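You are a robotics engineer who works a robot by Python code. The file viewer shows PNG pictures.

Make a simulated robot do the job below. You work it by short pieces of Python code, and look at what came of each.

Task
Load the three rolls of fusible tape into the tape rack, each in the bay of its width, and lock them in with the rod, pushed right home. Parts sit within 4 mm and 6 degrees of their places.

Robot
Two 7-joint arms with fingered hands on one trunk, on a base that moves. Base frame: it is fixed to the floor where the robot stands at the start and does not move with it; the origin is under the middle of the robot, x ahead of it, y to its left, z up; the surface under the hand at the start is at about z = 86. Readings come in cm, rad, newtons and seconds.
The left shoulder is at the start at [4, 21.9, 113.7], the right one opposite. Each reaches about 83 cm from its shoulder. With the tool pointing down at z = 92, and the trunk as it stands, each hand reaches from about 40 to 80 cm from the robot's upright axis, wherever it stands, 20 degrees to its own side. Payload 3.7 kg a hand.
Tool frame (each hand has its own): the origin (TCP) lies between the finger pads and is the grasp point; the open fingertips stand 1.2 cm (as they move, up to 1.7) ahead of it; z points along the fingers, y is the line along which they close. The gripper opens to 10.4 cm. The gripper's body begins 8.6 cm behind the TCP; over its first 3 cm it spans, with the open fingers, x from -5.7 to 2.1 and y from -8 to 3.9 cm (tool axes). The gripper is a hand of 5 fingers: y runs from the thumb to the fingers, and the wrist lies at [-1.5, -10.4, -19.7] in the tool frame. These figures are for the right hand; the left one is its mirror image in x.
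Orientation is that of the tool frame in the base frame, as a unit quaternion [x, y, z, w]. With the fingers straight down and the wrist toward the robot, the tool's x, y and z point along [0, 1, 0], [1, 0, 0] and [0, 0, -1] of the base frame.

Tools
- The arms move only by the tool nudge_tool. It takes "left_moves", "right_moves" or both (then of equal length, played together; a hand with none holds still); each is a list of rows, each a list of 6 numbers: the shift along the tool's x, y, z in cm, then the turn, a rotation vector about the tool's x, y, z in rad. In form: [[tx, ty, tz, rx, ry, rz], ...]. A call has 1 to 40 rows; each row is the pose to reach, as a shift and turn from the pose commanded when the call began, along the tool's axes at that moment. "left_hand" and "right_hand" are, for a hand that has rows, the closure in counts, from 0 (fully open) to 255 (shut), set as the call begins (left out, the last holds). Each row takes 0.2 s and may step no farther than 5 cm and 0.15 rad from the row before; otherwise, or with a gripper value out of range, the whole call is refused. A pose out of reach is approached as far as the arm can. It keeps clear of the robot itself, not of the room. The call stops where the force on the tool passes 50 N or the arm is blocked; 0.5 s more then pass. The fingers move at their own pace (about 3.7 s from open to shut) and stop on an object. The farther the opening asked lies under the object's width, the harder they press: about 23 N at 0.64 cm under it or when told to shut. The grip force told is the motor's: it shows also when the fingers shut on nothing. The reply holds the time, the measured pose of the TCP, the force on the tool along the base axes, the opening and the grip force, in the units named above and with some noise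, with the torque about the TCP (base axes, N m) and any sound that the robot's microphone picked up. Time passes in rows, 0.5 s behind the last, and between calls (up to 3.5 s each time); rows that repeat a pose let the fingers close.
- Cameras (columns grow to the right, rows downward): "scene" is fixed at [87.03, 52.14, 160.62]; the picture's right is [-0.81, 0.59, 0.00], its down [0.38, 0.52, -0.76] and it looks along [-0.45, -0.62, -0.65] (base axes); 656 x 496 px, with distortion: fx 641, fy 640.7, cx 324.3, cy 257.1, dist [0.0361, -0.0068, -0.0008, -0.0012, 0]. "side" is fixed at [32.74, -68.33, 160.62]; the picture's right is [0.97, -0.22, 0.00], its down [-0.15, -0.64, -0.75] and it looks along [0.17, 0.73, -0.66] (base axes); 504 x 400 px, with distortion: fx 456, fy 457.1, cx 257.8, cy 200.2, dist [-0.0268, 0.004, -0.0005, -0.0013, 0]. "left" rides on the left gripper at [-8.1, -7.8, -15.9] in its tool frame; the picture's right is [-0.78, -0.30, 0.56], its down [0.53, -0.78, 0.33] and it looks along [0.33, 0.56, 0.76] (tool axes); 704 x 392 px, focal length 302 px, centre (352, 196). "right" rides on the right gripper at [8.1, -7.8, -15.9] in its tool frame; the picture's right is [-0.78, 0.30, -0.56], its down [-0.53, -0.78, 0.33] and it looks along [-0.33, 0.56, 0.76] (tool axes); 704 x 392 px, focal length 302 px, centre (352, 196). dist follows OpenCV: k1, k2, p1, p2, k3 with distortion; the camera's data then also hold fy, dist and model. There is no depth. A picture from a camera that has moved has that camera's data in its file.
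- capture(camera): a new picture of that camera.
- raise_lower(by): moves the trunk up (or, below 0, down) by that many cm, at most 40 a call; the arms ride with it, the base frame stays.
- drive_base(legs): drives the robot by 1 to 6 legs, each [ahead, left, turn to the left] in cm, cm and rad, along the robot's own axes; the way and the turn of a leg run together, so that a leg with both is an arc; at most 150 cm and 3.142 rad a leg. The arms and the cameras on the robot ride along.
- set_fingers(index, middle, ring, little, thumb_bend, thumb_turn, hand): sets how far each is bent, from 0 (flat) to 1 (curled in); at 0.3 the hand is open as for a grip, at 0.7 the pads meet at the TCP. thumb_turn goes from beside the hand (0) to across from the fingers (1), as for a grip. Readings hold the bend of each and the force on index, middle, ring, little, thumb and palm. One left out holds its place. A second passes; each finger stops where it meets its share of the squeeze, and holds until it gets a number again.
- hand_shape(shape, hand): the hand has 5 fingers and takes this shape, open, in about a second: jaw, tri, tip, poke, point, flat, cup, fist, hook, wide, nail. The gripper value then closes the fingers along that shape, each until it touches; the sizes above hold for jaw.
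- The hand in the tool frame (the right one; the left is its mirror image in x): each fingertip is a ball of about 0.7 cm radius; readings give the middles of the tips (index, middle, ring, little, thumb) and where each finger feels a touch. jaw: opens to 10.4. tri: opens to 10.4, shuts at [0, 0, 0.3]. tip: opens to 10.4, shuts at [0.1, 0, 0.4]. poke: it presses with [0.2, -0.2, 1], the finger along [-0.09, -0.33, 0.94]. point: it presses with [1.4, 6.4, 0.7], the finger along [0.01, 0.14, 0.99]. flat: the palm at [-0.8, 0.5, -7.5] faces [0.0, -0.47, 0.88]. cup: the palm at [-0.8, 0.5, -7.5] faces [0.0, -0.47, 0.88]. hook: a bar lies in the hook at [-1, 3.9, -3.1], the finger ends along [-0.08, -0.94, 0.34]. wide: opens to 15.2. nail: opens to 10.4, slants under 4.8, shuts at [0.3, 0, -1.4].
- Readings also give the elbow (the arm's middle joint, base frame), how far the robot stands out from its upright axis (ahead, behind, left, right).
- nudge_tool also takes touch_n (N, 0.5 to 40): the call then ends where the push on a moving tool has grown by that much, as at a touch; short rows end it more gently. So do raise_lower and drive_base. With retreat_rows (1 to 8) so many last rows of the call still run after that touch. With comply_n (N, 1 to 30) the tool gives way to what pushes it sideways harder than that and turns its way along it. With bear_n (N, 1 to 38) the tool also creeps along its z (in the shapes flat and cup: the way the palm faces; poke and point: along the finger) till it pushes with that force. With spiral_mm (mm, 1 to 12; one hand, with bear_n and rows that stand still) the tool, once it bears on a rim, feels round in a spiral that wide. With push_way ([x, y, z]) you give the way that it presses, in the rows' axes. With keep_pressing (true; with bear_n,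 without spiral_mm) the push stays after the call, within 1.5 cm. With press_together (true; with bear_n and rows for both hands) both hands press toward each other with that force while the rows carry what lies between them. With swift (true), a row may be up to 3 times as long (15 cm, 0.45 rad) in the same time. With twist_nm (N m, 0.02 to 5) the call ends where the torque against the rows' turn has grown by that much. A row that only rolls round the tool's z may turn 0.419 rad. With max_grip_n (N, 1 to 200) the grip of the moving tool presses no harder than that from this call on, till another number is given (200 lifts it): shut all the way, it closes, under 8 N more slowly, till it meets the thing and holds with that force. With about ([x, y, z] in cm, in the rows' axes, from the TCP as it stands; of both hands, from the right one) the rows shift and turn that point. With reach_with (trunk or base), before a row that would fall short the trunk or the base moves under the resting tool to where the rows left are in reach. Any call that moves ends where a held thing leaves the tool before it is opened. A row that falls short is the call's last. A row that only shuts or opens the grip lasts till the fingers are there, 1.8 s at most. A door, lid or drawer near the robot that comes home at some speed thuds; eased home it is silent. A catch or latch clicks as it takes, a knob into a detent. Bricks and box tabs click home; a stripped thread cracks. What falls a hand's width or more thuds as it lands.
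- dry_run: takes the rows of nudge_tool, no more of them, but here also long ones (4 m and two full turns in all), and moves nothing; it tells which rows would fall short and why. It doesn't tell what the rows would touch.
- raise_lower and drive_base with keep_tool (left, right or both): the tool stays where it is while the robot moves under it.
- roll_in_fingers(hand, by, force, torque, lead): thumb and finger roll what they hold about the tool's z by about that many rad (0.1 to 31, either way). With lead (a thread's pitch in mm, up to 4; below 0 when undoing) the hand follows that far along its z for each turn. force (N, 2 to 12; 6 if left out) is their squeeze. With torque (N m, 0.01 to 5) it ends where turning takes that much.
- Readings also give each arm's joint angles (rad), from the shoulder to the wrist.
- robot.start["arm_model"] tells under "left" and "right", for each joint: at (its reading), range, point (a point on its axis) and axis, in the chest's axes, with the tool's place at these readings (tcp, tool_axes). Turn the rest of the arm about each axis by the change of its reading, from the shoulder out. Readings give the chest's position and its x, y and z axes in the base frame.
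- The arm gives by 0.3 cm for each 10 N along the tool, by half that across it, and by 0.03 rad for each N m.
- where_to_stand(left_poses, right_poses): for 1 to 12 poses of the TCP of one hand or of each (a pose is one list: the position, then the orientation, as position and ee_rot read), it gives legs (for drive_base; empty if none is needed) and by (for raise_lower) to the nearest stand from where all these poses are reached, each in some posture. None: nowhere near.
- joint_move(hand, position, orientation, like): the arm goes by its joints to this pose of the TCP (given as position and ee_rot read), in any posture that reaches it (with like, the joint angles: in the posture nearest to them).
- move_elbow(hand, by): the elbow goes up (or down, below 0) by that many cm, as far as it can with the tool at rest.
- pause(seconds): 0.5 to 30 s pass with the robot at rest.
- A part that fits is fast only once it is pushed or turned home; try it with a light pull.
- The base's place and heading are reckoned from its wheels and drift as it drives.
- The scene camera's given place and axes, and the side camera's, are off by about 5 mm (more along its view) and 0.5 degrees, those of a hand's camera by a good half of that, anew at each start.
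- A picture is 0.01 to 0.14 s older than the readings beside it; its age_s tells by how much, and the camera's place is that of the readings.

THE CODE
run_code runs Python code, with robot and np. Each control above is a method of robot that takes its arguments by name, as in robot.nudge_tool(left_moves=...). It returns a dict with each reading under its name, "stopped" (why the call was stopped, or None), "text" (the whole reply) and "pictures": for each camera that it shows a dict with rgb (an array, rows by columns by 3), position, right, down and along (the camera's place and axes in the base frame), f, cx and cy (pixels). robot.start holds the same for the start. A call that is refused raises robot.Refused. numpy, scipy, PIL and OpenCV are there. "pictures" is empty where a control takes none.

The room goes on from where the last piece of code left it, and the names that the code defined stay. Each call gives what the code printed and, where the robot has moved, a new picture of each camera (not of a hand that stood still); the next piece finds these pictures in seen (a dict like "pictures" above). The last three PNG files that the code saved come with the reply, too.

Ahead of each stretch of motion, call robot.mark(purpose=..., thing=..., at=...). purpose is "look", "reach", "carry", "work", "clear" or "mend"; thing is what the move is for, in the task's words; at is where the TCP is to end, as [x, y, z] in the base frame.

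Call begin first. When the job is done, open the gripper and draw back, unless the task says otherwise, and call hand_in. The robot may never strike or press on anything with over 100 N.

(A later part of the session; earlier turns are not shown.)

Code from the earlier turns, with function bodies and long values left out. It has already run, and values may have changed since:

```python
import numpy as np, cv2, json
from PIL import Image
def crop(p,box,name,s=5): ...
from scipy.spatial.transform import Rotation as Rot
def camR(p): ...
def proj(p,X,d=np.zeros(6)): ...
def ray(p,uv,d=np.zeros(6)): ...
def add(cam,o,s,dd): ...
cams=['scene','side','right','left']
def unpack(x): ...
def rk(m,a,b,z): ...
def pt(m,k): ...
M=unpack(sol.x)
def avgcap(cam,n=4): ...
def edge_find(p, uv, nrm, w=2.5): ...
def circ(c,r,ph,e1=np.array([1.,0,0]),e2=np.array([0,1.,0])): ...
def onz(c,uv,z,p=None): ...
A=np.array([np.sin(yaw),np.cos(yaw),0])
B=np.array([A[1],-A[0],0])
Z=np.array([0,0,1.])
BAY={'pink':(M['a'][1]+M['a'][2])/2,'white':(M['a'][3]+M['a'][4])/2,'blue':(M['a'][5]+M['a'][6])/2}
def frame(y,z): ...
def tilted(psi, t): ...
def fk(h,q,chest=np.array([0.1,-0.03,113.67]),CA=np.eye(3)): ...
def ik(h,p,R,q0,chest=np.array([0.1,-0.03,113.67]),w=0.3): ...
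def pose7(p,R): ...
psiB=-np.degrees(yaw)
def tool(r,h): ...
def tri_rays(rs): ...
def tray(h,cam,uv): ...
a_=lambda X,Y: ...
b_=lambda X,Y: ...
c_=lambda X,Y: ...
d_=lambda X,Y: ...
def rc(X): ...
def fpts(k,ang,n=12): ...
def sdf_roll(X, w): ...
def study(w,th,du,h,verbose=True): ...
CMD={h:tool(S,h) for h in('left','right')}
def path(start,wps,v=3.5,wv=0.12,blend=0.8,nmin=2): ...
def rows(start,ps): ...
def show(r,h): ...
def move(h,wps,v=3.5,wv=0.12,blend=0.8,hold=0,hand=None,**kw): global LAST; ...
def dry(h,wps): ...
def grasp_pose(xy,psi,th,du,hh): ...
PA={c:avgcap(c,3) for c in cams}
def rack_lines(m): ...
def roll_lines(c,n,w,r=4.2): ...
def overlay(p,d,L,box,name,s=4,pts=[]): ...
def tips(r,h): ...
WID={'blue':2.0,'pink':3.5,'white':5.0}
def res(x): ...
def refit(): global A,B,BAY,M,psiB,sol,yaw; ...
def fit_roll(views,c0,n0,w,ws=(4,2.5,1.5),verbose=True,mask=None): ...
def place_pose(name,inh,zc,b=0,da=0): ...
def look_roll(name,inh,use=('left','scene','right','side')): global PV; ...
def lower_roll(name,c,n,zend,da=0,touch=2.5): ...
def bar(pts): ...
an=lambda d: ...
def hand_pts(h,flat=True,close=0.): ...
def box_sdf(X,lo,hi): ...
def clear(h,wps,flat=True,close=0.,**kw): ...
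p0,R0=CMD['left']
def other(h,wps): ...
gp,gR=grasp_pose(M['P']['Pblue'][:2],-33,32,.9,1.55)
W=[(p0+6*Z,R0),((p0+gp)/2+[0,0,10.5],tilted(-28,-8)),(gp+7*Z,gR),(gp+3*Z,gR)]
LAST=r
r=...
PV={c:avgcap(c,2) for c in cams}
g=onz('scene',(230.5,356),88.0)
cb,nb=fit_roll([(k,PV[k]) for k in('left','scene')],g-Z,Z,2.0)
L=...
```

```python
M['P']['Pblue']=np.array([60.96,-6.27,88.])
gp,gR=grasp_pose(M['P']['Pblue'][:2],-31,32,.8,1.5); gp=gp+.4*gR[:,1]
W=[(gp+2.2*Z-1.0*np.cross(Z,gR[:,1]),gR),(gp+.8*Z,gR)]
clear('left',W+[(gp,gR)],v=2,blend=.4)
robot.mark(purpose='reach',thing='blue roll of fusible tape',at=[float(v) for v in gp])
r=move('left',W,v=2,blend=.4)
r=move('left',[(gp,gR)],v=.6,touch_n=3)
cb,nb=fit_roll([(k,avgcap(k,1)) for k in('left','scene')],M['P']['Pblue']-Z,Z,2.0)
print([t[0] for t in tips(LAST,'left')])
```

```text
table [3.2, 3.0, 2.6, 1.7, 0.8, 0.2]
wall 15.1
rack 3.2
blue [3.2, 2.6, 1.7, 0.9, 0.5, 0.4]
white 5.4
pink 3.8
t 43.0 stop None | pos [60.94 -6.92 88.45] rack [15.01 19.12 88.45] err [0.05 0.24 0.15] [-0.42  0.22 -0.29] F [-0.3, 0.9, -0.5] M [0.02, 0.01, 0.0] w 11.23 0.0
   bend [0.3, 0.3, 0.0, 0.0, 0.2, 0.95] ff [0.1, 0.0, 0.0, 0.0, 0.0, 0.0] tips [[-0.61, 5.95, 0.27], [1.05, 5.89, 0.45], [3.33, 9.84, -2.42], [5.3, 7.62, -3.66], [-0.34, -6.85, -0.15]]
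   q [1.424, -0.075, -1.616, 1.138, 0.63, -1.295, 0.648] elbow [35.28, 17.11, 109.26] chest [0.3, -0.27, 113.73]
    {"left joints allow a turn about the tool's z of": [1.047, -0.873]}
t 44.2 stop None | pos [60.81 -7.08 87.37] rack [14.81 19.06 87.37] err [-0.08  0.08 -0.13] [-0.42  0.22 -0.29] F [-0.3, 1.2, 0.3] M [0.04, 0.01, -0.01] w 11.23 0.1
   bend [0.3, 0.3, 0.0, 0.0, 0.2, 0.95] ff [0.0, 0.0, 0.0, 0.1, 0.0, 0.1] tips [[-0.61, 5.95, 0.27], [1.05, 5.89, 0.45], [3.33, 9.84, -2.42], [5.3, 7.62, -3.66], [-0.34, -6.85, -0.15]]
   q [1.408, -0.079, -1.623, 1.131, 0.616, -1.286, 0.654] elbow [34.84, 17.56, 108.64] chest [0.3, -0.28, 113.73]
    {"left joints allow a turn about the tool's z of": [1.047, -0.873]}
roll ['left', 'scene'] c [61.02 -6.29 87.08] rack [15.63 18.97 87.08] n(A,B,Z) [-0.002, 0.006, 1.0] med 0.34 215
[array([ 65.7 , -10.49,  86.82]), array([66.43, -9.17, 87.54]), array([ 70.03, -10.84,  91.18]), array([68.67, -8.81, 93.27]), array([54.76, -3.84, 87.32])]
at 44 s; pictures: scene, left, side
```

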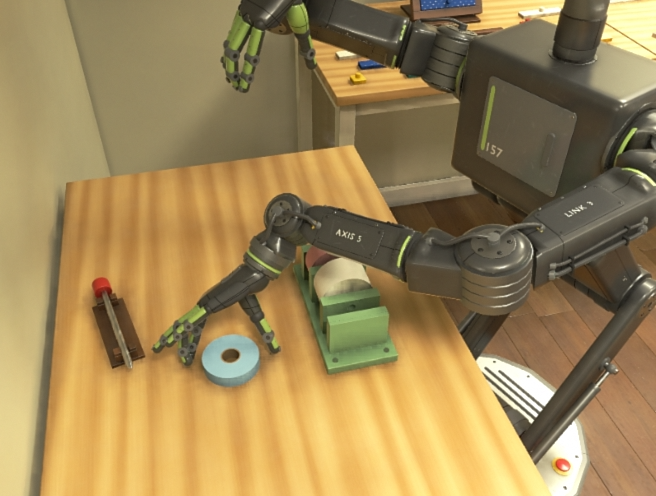

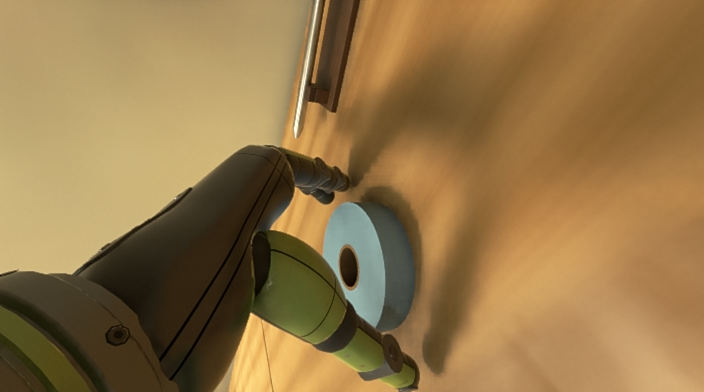

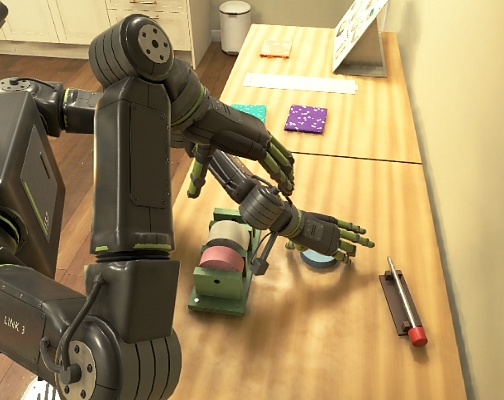

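```python
r=move('left',[(gp+.17*Z,gR)],v=.6)
r=robot.set_fingers(index=.52,middle=.52,thumb_bend=.6,thumb_turn=.97,hand='left'); LAST=r; show(r,'left')
p,R=tool(LAST,'left')
PV={c:avgcap(c,2) for c in('left','scene')}
c,n=fit_roll([(k,PV[k]) for k in('left','scene')],M['P']['Pblue']-Z-.2*R[:,1],Z,2.0)
INH=(R.T@(c-p),R.T@n); print(INH); print([t[0] for t in tips(LAST,'left')])
overlay(PV['scene'],M['d']['scene'],roll_lines(c,n,2.0),(160,290,310,400),'a.png',7,tips(LAST,'left'))
```

```text
t 44.9 stop None | pos [60.89 -7.03 87.7 ] rack [14.89 19.12 87.7 ] err [-0.    0.13  0.03] [-0.42  0.22 -0.29] F [0.0, -0.3, 0.6] M [-0.03, 0.0, 0.0] w 11.23 0.0
   bend [0.3, 0.3, 0.0, 0.0, 0.2, 0.96] ff [0.1, 0.0, 0.0, 0.1, 0.0, 0.0] tips [[-0.61, 5.95, 0.27], [1.05, 5.89, 0.45], [3.33, 9.84, -2.42], [5.3, 7.62, -3.66], [-0.34, -6.85, -0.15]]
   q [1.412, -0.077, -1.62, 1.129, 0.62, -1.286, 0.651] elbow [34.87, 17.65, 108.52] chest [0.3, -0.28, 113.73]
    {"left joints allow a turn about the tool's z of": [1.047, -0.873]}
t 46.2 stop None | pos [60.87 -7.05 87.68] rack [14.86 19.11 87.68] err [-0.02  0.11  0.01] [-0.3   0.29 -0.36] F [0.1, 0.7, -1.0] M [0.02, 0.04, 0.02] w 7.74 9.2
   bend [0.45, 0.45, 0.0, 0.0, 0.33, 0.97] ff [6.3, 3.1, 0.0, 0.0, 9.4, 0.1] tips [[-0.58, 3.81, 0.64], [1.07, 3.88, 0.47], [3.33, 9.84, -2.42], [5.3, 7.62, -3.66], [-0.23, -5.36, 0.29]]
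   q [1.412, -0.079, -1.62, 1.129, 0.621, -1.286, 0.649] elbow [34.87, 17.65, 108.52] chest [0.3, -0.28, 113.73]
    {'left_mean force': [0.01, -0.12, 0.49], 'left_touch': [[-0.5, 3.3, 0.59], [1.12, 3.4, 0.46], None, None, [-0.14, -4.8, -0.09]], 'right_mean force': [0.03, -0.21, 0.03]}
roll ['left', 'scene'] c [60.61 -6.09 87.06] rack [15.65 18.51 87.06] n(A,B,Z) [-0.009, -0.004, 1.0] med 0.16 220
(array([ 0.25, -0.72,  0.88]), array([ 0.52, -0.  , -0.86]))
[array([64.04, -9.17, 86.82]), array([64.79, -8.08, 87.83]), array([ 70.09, -10.83,  91.47]), array([68.74, -8.8 , 93.56]), array([56.27, -4.3 , 87.32])]
at 46 s; pictures: scene, left, side, a.png
```

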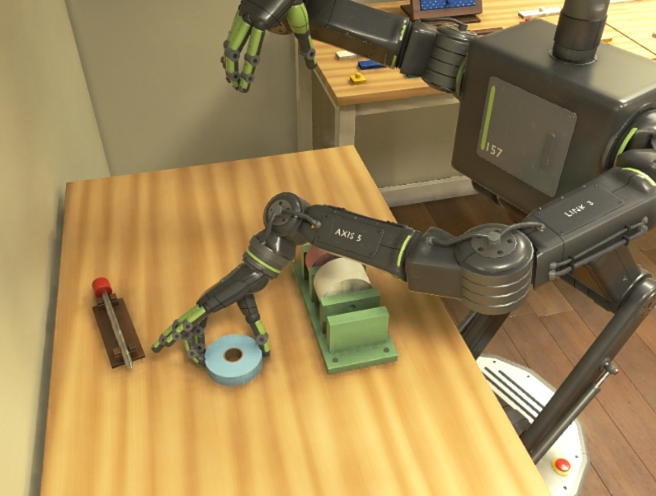

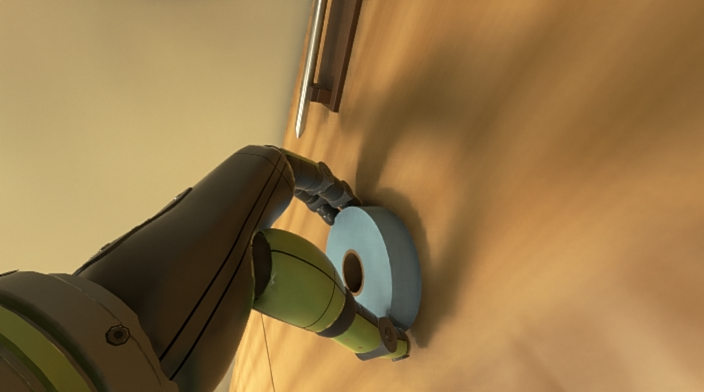

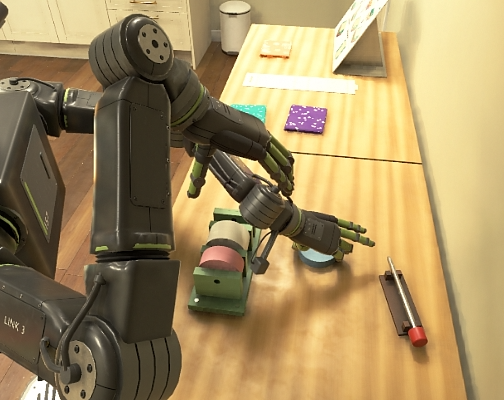

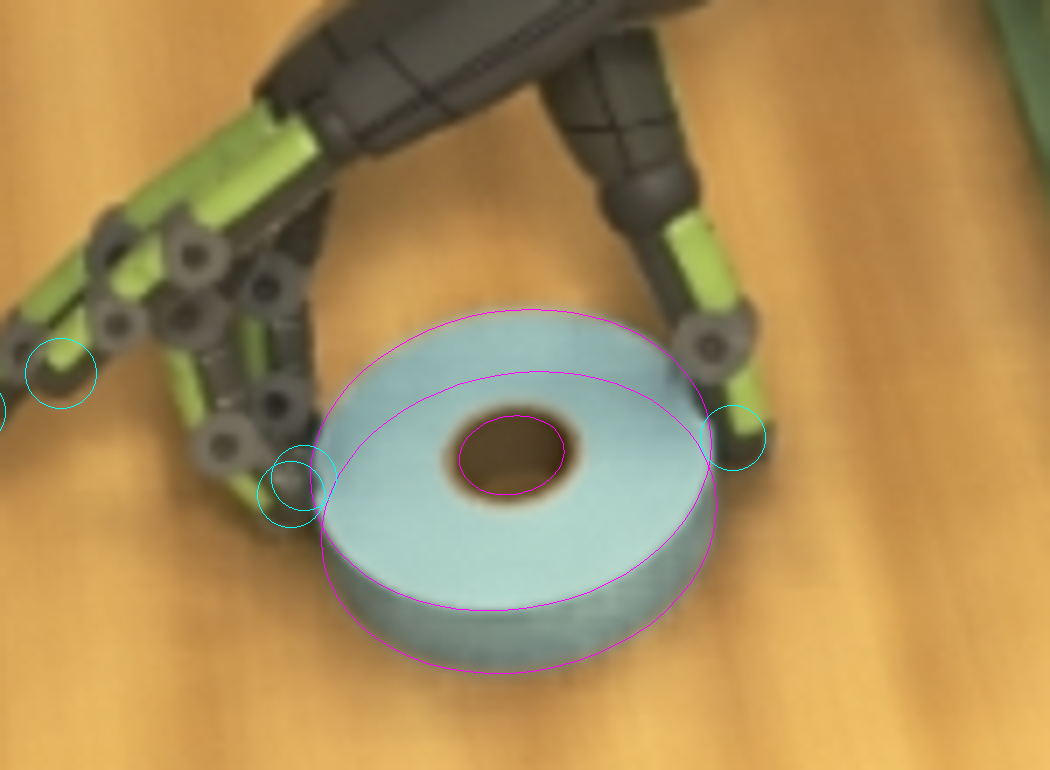

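```python
pp,pR=place_pose('blue',INH,92.0,b=.3)
cc=pp+pR@INH[0]; dR=Rot.from_rotvec(A*np.radians(11)).as_matrix(); pR=dR@pR; pp=cc-pR@INH[0]
print(pR[:,1])
W=[(gp+6*Z,gR),((pp+gp)/2+[0,2,12],tilted(-25,-15)),(pp+10*Z+2*B+1.5*A,pR),(pp+6.8*Z,pR)]
ONTABLE=set(); clear('left',W)
d=robot.dry_run(left_moves=rows(CMD['left'],W+[(pp,pR)]))['text']; print(d)
if d.startswith('every') and pR[2,1]<0:
    robot.mark(purpose='carry',thing='blue roll of fusible tape',at=[float(v) for v in pp])
    r=move('left',W,v=3,wv=.12)
    c,n=look_roll('blue',INH,use=('left','right','side'))
```

```text
[ 0.91 -0.37 -0.19]
table [1.5, 3.6, 6.1, 7.8, 9.1, 10.3, 11.5, 12.7, 13.6, 14.3, 14.4, 14.3, 14.1, 14.0, 13.8, 13.2, 11.9, 10.5, 9.7]
wall 15.1
rack 3.4
white 5.1
pink 4.5
every row is in reach
left fingertips at the last pose, as now bent (base frame): [[47.9, -1.2, 92.0], [48.1, -0.2, 90.6], [54.7, 1.0, 89.1], [53.4, 3.8, 88.5], [39.7, 2.7, 93.6]]
t 51.1 stop None | pos [44.71  0.98 99.25] rack [16.32  1.12 99.25] err [ 0.02  0.09 -0.07] [-0.44  0.12 -0.04] F [-0.1, -0.3, 0.5] M [0.01, 0.01, 0.01] w 7.83 10.1
   bend [0.46, 0.45, 0.0, 0.0, 0.32, 1.0] ff [5.0, 5.1, 0.0, 0.0, 10.1, 0.0] tips [[-0.63, 3.62, 0.62], [1.07, 3.88, 0.47], [3.33, 9.84, -2.42], [5.3, 7.62, -3.66], [1.09, -5.62, 0.17]]
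   q [0.927, 0.703, -0.831, 1.873, 1.587, -1.002, 0.944] elbow [24.8, 41.37, 99.78] chest [0.3, 0.04, 113.67]
    {'left_touch': [[-0.5, 3.04, 0.67], [1.02, 3.35, 0.45], None, None, [0.87, -4.74, -0.59]], "left joints allow a turn about the tool's z of": [2.269, -2.618]}
expected [15.69  0.28 98.73] [1.0, 0.001, -0.008] bay 15.61
roll ['left', 'right', 'side'] c [43.67  1.03 98.39] rack [15.99  0.14 98.39] n(A,B,Z) [0.995, 0.091, 0.047] med 0.45 286
at 51 s; pictures: scene, left, side, a.png, b.png, c.png
```

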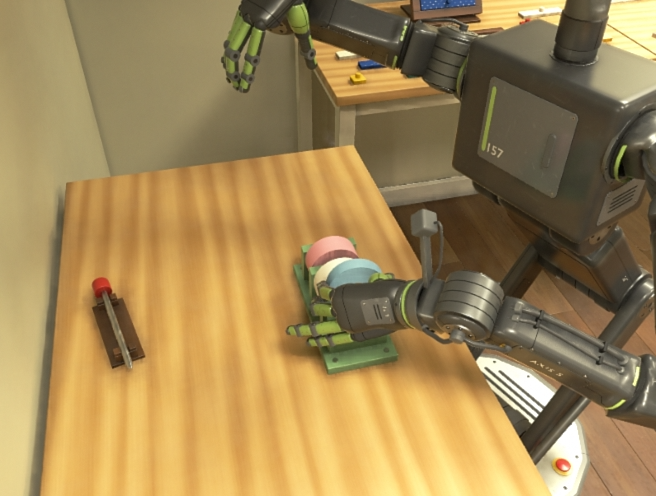

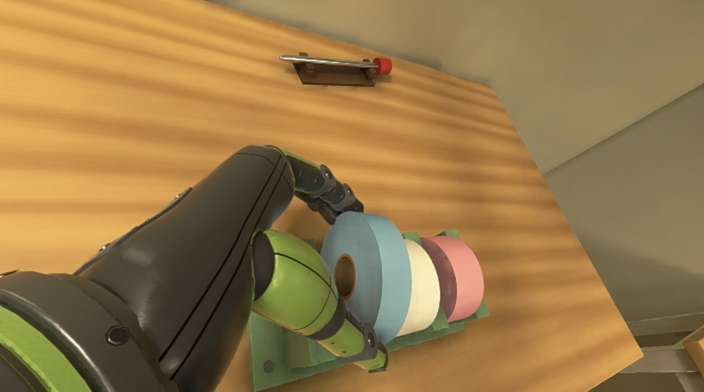

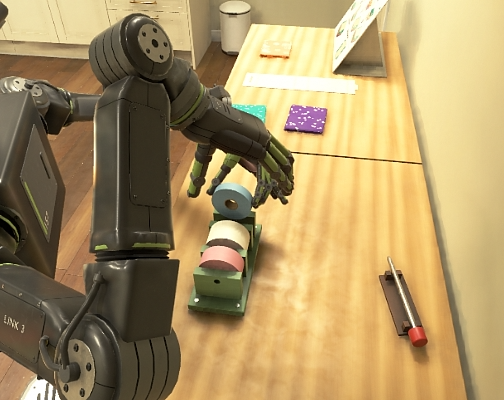

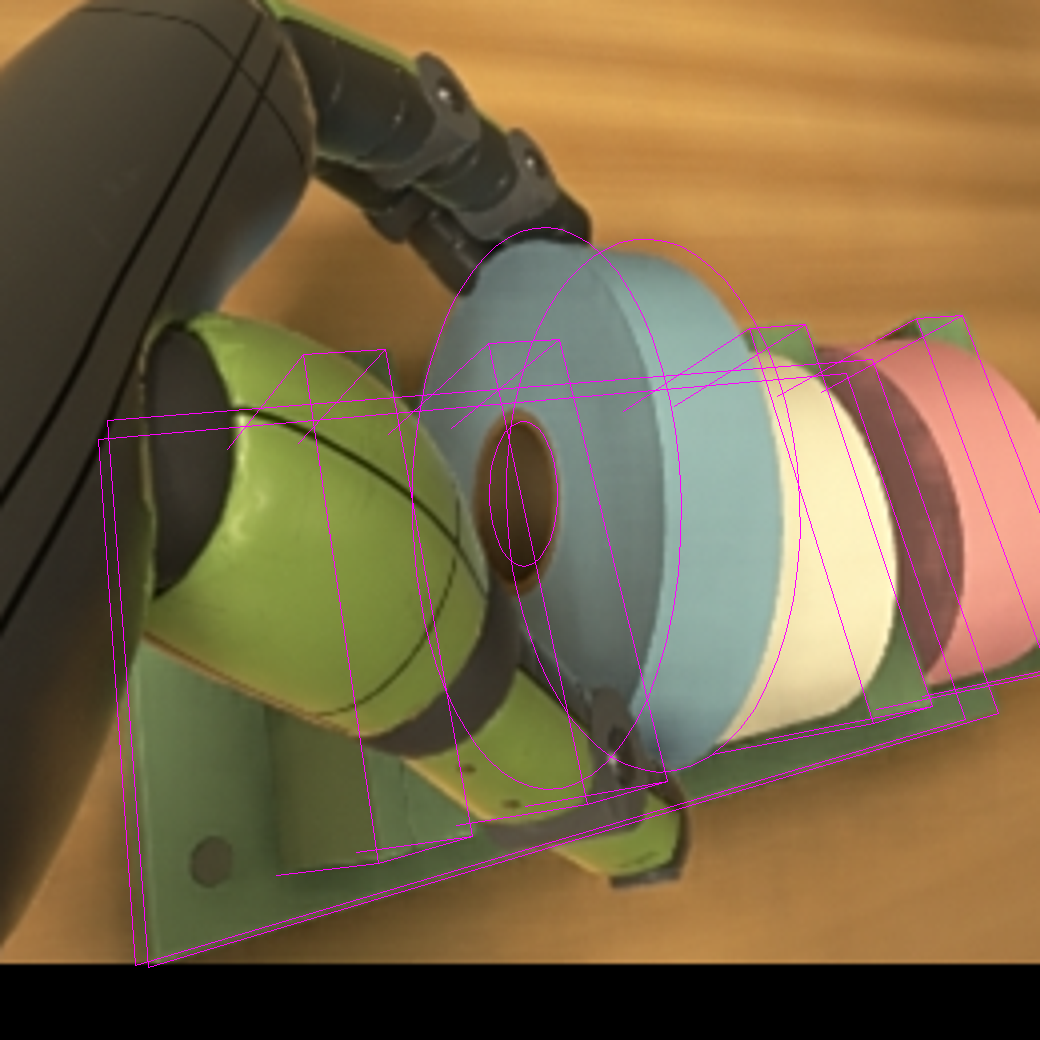

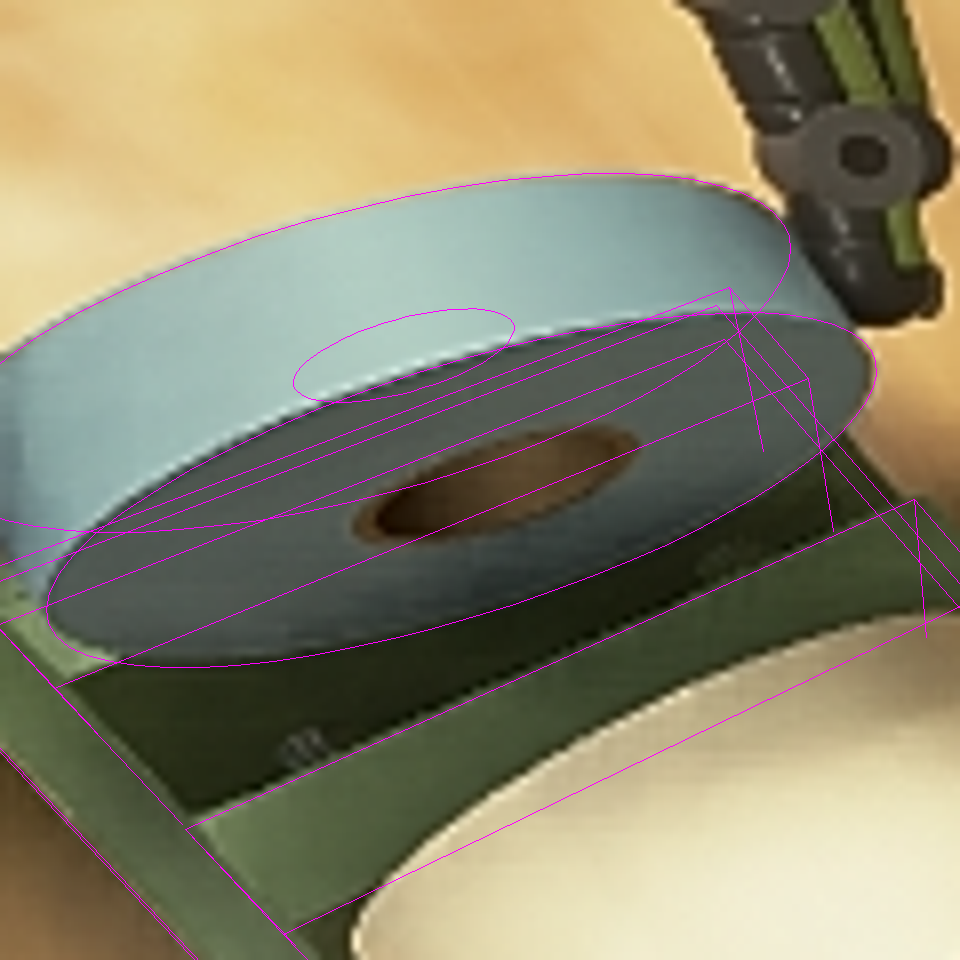

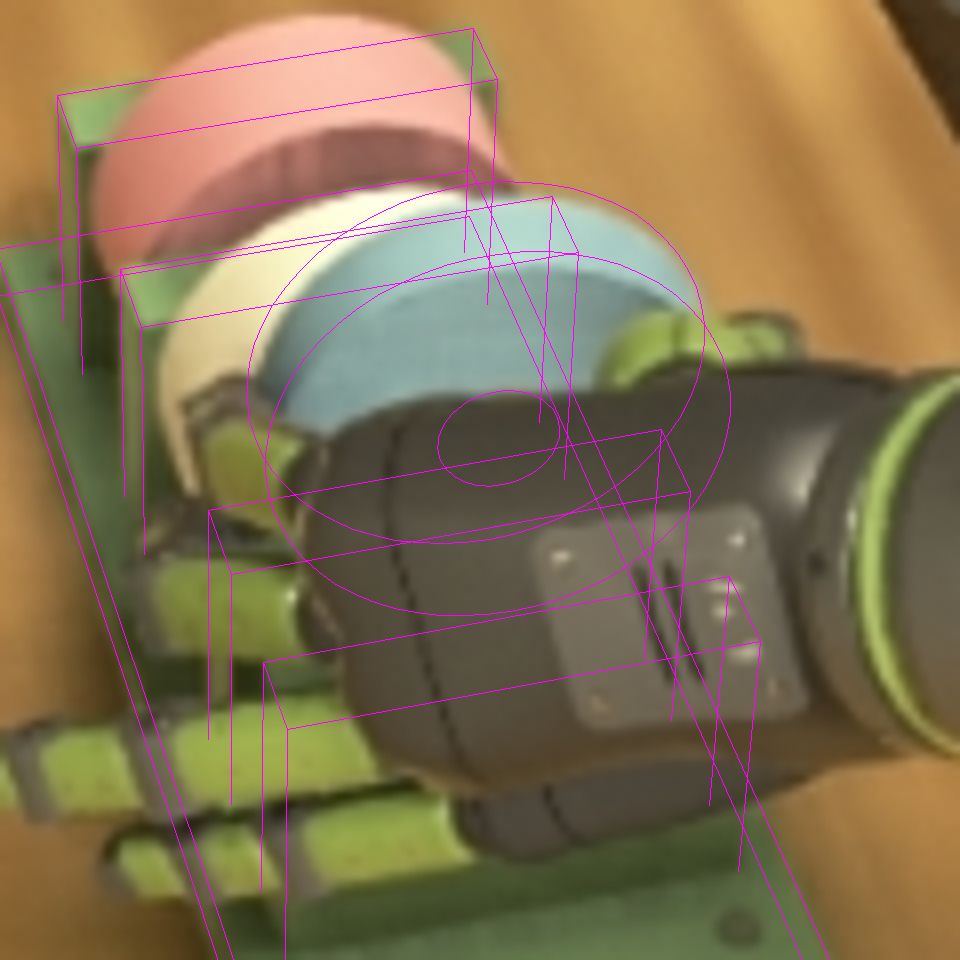

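```python
old=PV
PV={k:avgcap(k,2) for k in cams}
print('change',np.abs(PV['left']['rgb'].astype(int)-old['left']['rgb'])[200:380,300:420].mean())
for dz in(-.3,-.45):
    c2,n2=fit_roll([(k,PV[k]) for k in('left','right','side')],c+dz*Z-.1*B,n,2.0,ws=(3,2.5,1.5,1.2))
L=rack_lines(M)+roll_lines(c2,n2,2.0)
for k,f,hs,s in(('left','a.png',110,4),('right','b.png',70,7),('side','c.png',40,12)):
    u=proj(PV[k],c2-Z,M['d'][k])[0].astype(int); overlay(PV[k],M['d'][k],L,(u[0]-hs,u[1]-hs,u[0]+hs,u[1]+hs),f,s)
print([rc(t[0])[0] for t in tips(LAST,'left')])
```

```text
change 5.433194444444444
roll ['left', 'right', 'side'] c [43.7   1.15 98.18] rack [16.11  0.12 98.18] n(A,B,Z) [0.994, 0.1, 0.045] med 0.29 327
roll ['left', 'right', 'side'] c [43.7   1.15 98.18] rack [16.11  0.12 98.18] n(A,B,Z) [0.994, 0.1, 0.045] med 0.28 327
[array([15.45,  4.71, 98.79]), array([16.44,  4.71, 97.37]), array([20.04, 10.49, 95.77]), array([22.12,  8.12, 95.15]), array([16.76, -4.59, 99.31])]
at 51 s; pictures: a.png, b.png, c.png
```

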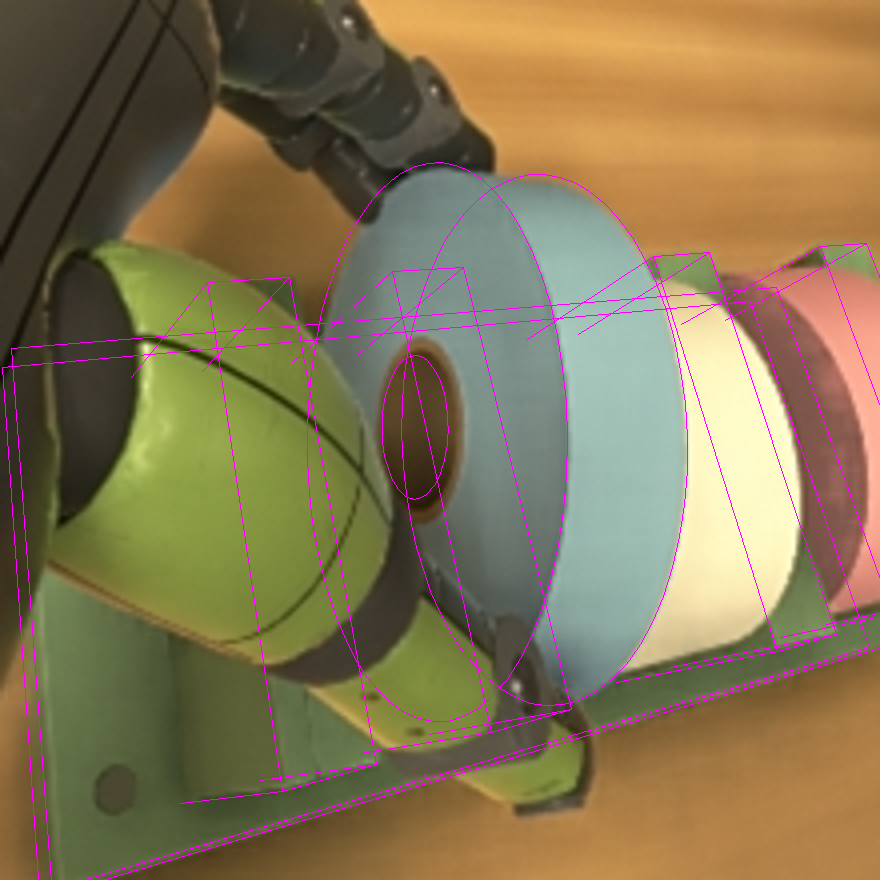

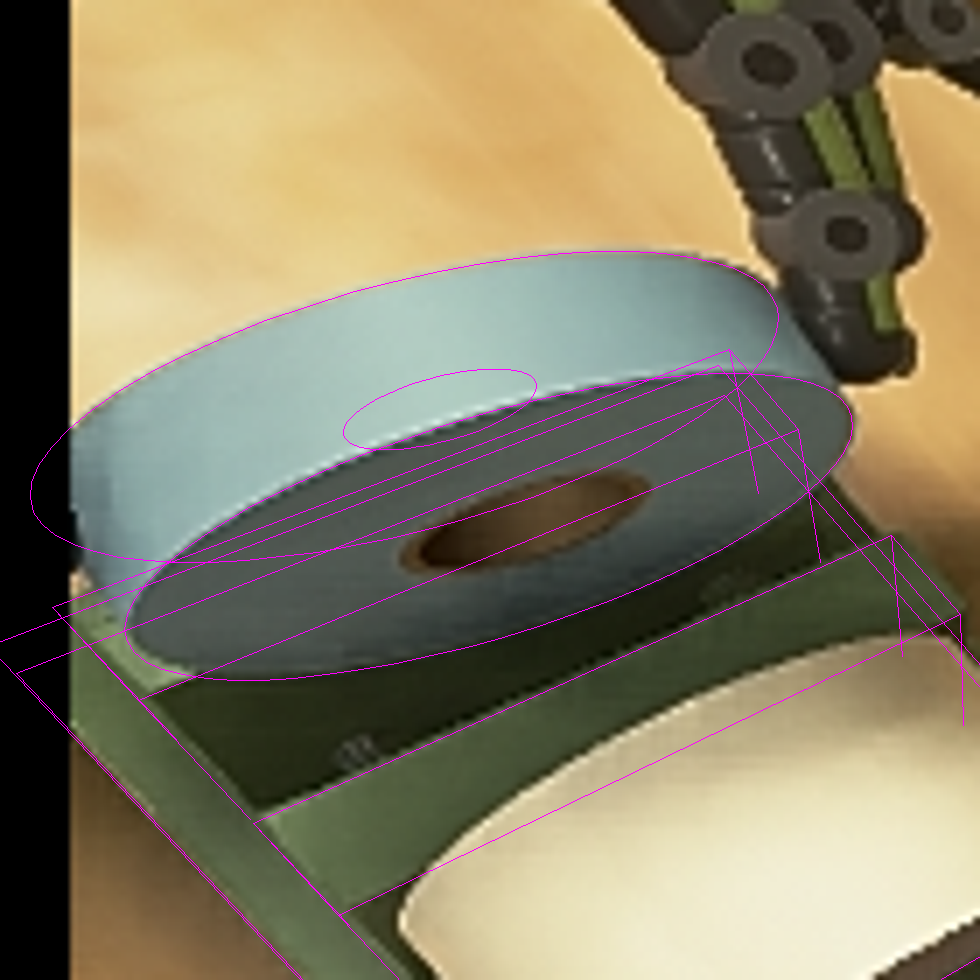

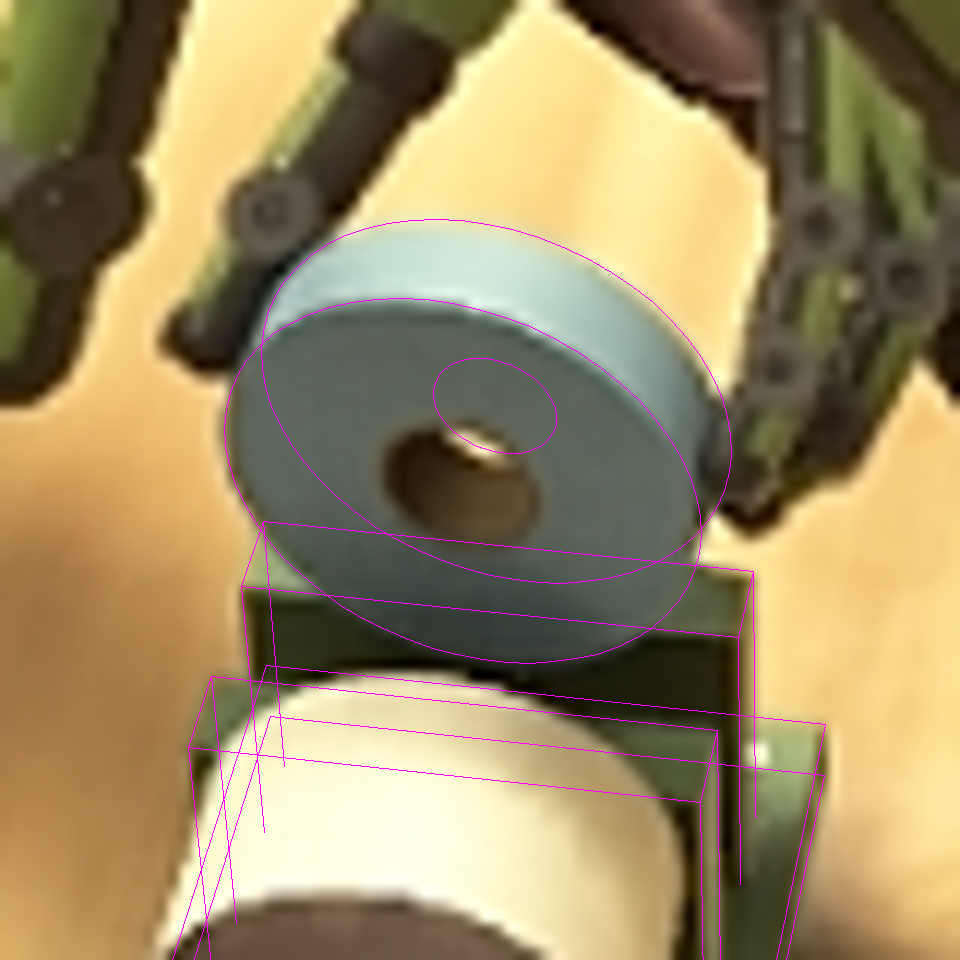

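```python
c,n=c2,n2
pm,Rm=tool(LAST,'left'); INH=(Rm.T@(c-pm),Rm.T@n)
p,R=CMD['left']; dR=Rot.from_rotvec(np.cross(n,A)).as_matrix()
tgt=lambda z,b:(rk(M,BAY['blue']-.02,b,z)+dR@(pm-c)+(p-pm),dR@R)
ps=[tgt(98.2,.2),tgt(98.1,.25)]+[tgt(z,.3) for z in np.r_[97.75,np.arange(97.25,92.1,-.5),92.05]]
r=robot.nudge_tool(left_moves=rows(CMD['left'],ps),touch_n=3); LAST=r
CMD['left']=tool(r,'left') if r['stopped'] else ps[-1]; show(r,'left')
c,n=look_roll('blue',INH,use=('left','right'))
```

```text
t 54.8 stop stopped in row 15 (left hand): the force on the tool changed by as much as was asked; the commanded pose now lies on the row's line, as far along as the tool got | pos [44.95  0.61 93.65] rack [16.07  1.48 93.65] err [0. 0. 0.] [0. 0. 0.] F [-0.1, -1.2, 0.0] M [0.05, 0.07, 0.01] w 7.83 10.2
   bend [0.46, 0.45, 0.0, 0.0, 0.32, 1.0] ff [5.3, 4.8, 0.0, 0.1, 11.3, 0.0] tips [[-0.63, 3.62, 0.62], [1.07, 3.88, 0.47], [3.33, 9.84, -2.42], [5.3, 7.62, -3.66], [0.93, -5.65, 0.13]]
   q [0.791, 0.728, -0.881, 1.895, 1.466, -0.829, 0.984] elbow [22.69, 42.06, 97.34] chest [0.17, -0.02, 113.53]
    {'left_touch': [[-0.55, 3.21, 0.66], [1.14, 3.37, 0.54], None, None, [0.87, -4.91, -0.68]], "left joints allow a turn about the tool's z of": [2.618, -2.967], 'stopped in row 15 (left hand)': "the force on the tool changed by as much as was asked; the commanded pose now lies on the row's line, as far along as the tool got"}
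expected [15.71  0.5  92.59] [1.0, 0.003, -0.0] bay 15.61
roll ['left', 'right'] c [43.68  0.57 92.57] rack [15.56  0.32 92.57] n(A,B,Z) [1.0, -0.01, 0.023] med 0.26 197
at 55 s; pictures: scene, left, side, a.png, b.png, c.png
```

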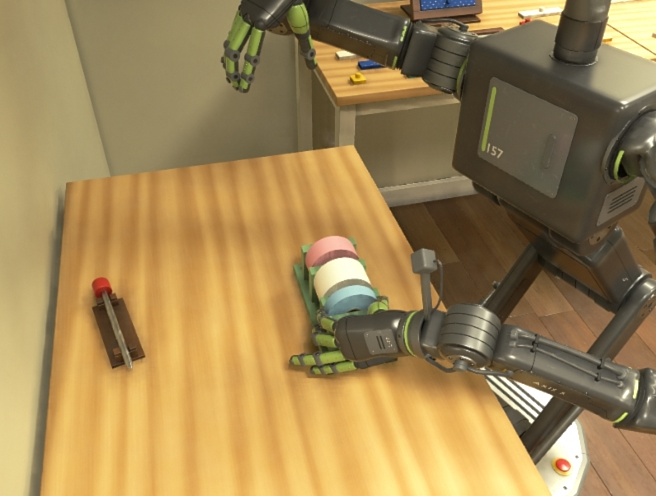

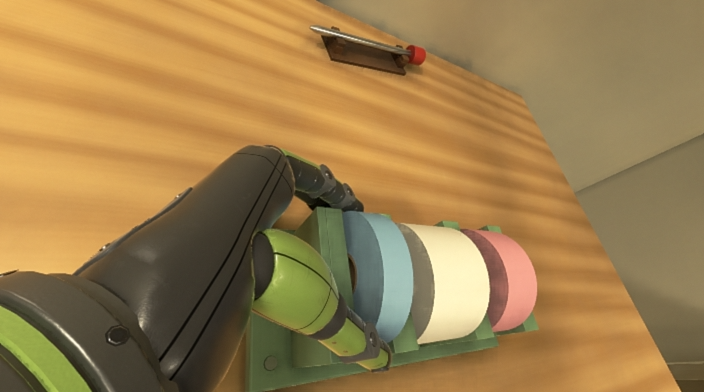

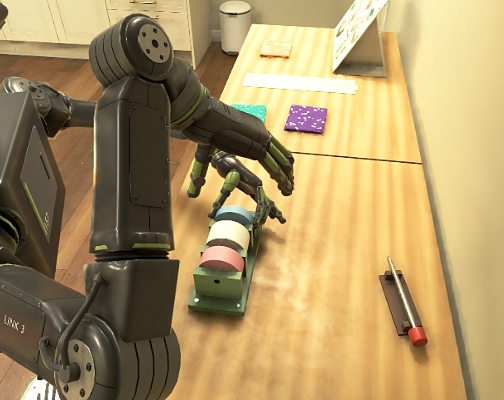

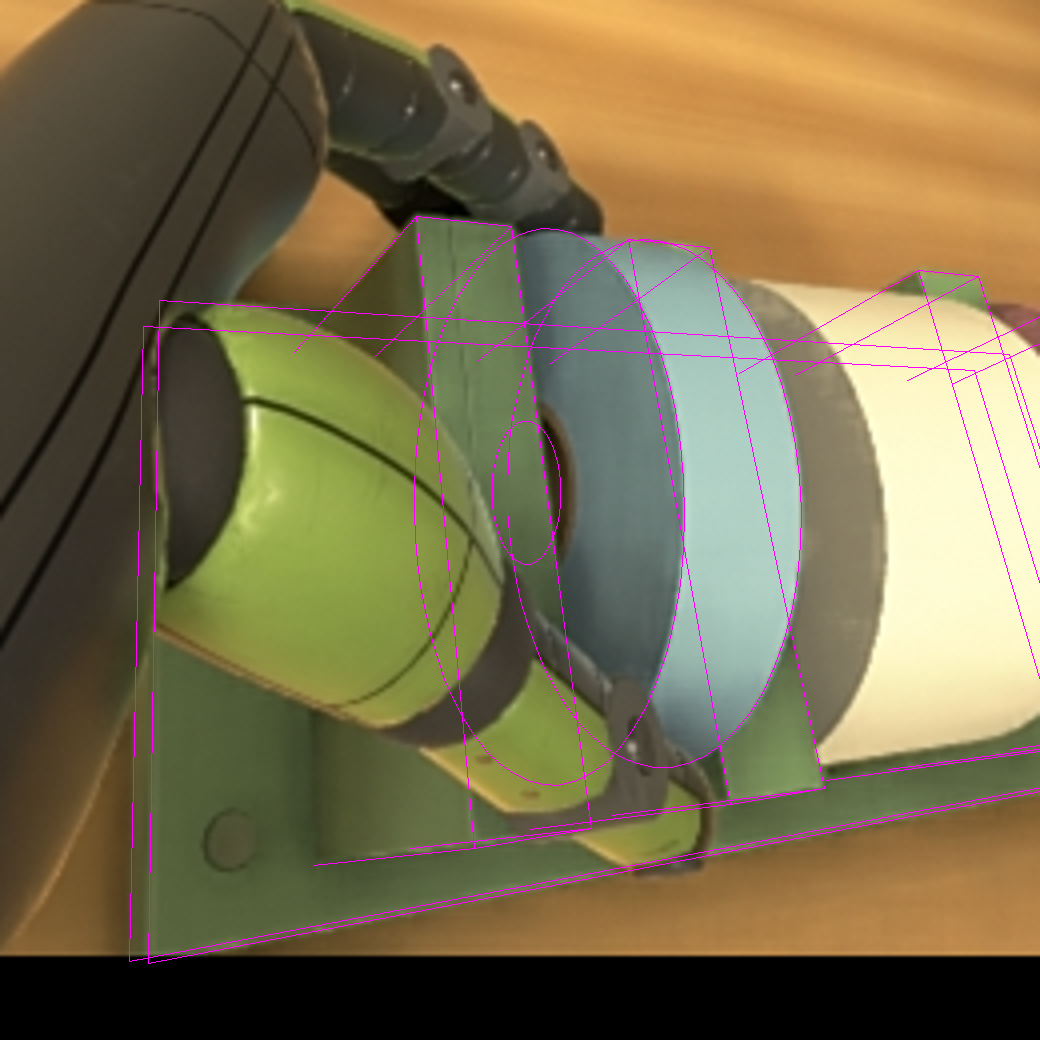

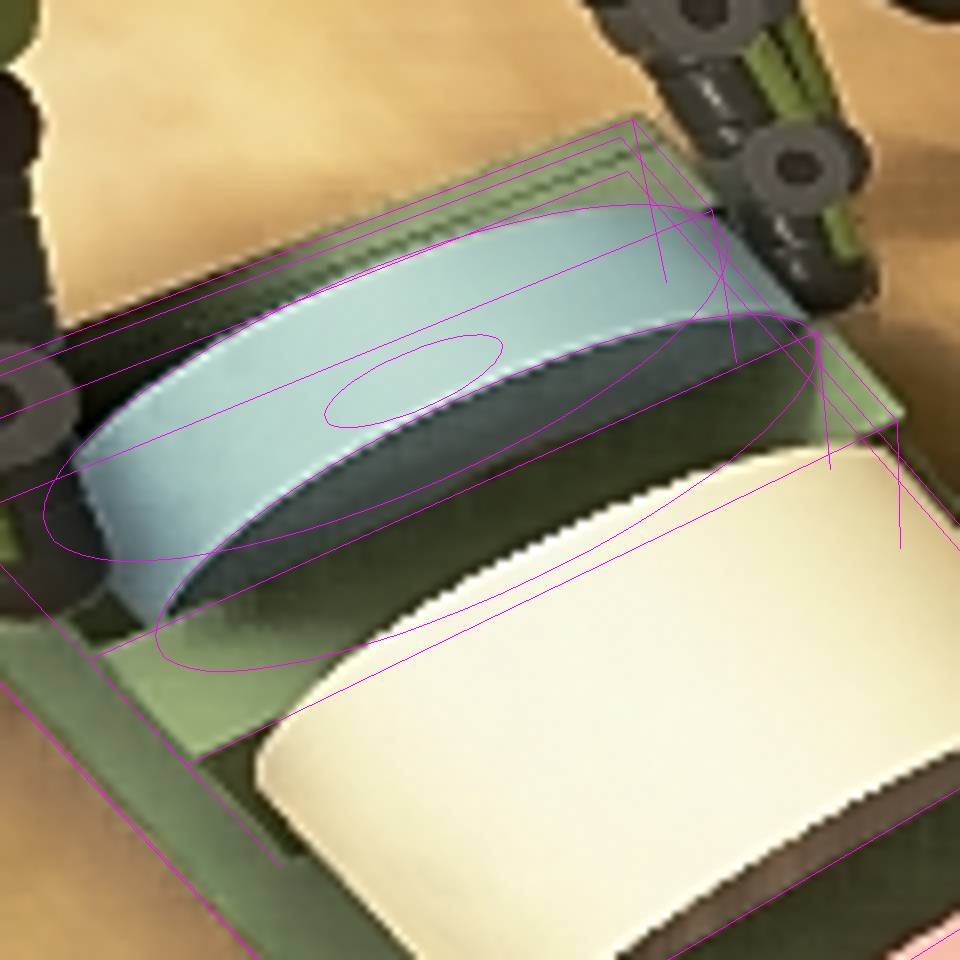

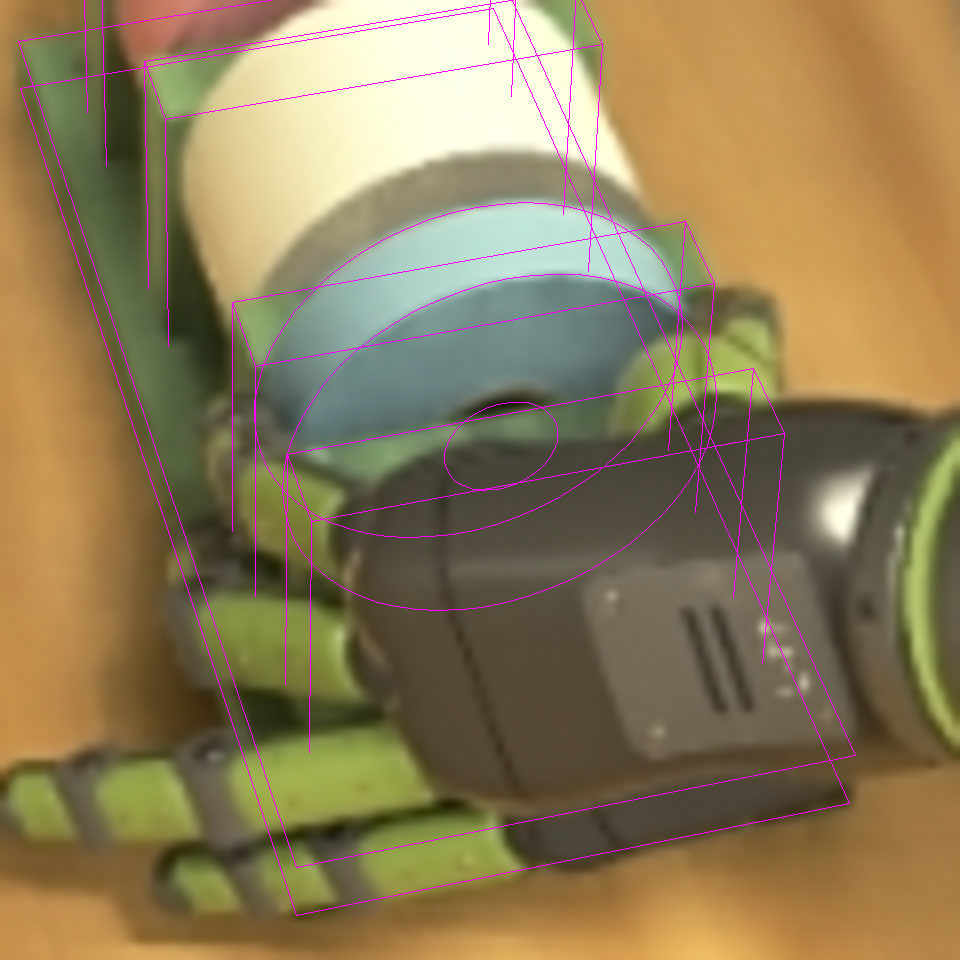

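```python
PLrod=PV['left']
p0,R0=CMD['left']
parkL=(p0+14*Z+9*A,tilted(psiB,-42))
robot.mark(purpose='clear',thing='blue roll of fusible tape',at=[float(v) for v in parkL[0]])
r=robot.set_fingers(index=.33,middle=.33,thumb_bend=.3,thumb_turn=.95,hand='left'); LAST=r; show(r,'left')
INBAY={'pink','white','blue'}
W=[(p0+5*Z+1.5*A,R0),parkL]
if max(r['left_finger forces'])<2.5:
    r=move('left',W)
    PV={k:avgcap(k,3) for k in cams}
    L=rack_lines(M)
    for k in('pink','white','blue'): L+=roll_lines(rk(M,BAY[k],0,92.0),A,WID[k])[:2]
    overlay(PV['scene'],M['d']['scene'],L,(280,220,410,380),'a.png',6)
    overlay(PV['right'],M['d']['right'],L,(0,130,220,350),'b.png',5)
    crop(PLrod,(300,15,440,85),'c.png',9)
```

```text
t 55.9 stop None | pos [44.91  0.61 93.61] rack [16.05  1.44 93.61] err [-0.04  0.   -0.04] [ 0.04 -0.16 -0.11] F [0.1, 0.0, -0.4] M [-0.05, -0.02, -0.01] w 10.09 0.1
   bend [0.33, 0.33, 0.0, 0.0, 0.33, 0.94] ff [0.0, 0.1, 0.0, 0.0, 0.0, 0.0] tips [[-0.59, 5.48, 0.39], [1.01, 5.52, 0.4], [3.33, 9.84, -2.42], [5.3, 7.62, -3.66], [-0.77, -6.13, 0.14]]
   q [0.789, 0.728, -0.881, 1.895, 1.464, -0.827, 0.983] elbow [22.42, 41.9, 97.15] chest [0.18, -0.01, 113.53]
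    {'left_mean force': [0.18, -0.37, 0.09], 'right_mean force': [0.22, 0.09, -0.21]}
t 57.8 stop None | pos [ 48.04   9.09 107.59] rack [ 25.09   1.2  107.59] err [-0.25  0.12 -0.06] [0.01 0.09 0.19] F [0.1, -0.3, 0.6] M [0.0, -0.01, 0.06] w 10.09 0.0
   bend [0.33, 0.33, 0.0, 0.0, 0.34, 0.94] ff [0.0, 0.0, 0.1, 0.1, 0.0, 0.0] tips [[-0.59, 5.48, 0.39], [1.01, 5.52, 0.4], [3.33, 9.84, -2.42], [5.3, 7.62, -3.66], [-0.79, -6.01, 0.12]]
   q [1.175, 0.81, -0.757, 1.833, 1.616, -1.215, 0.766] elbow [25.86, 43.99, 106.24] chest [0.2, 0.01, 113.53]
    {"left joints allow a turn about the tool's z of": [2.094, -2.618]}
at 58 s; pictures: scene, left, side, a.png, b.png, c.png
```

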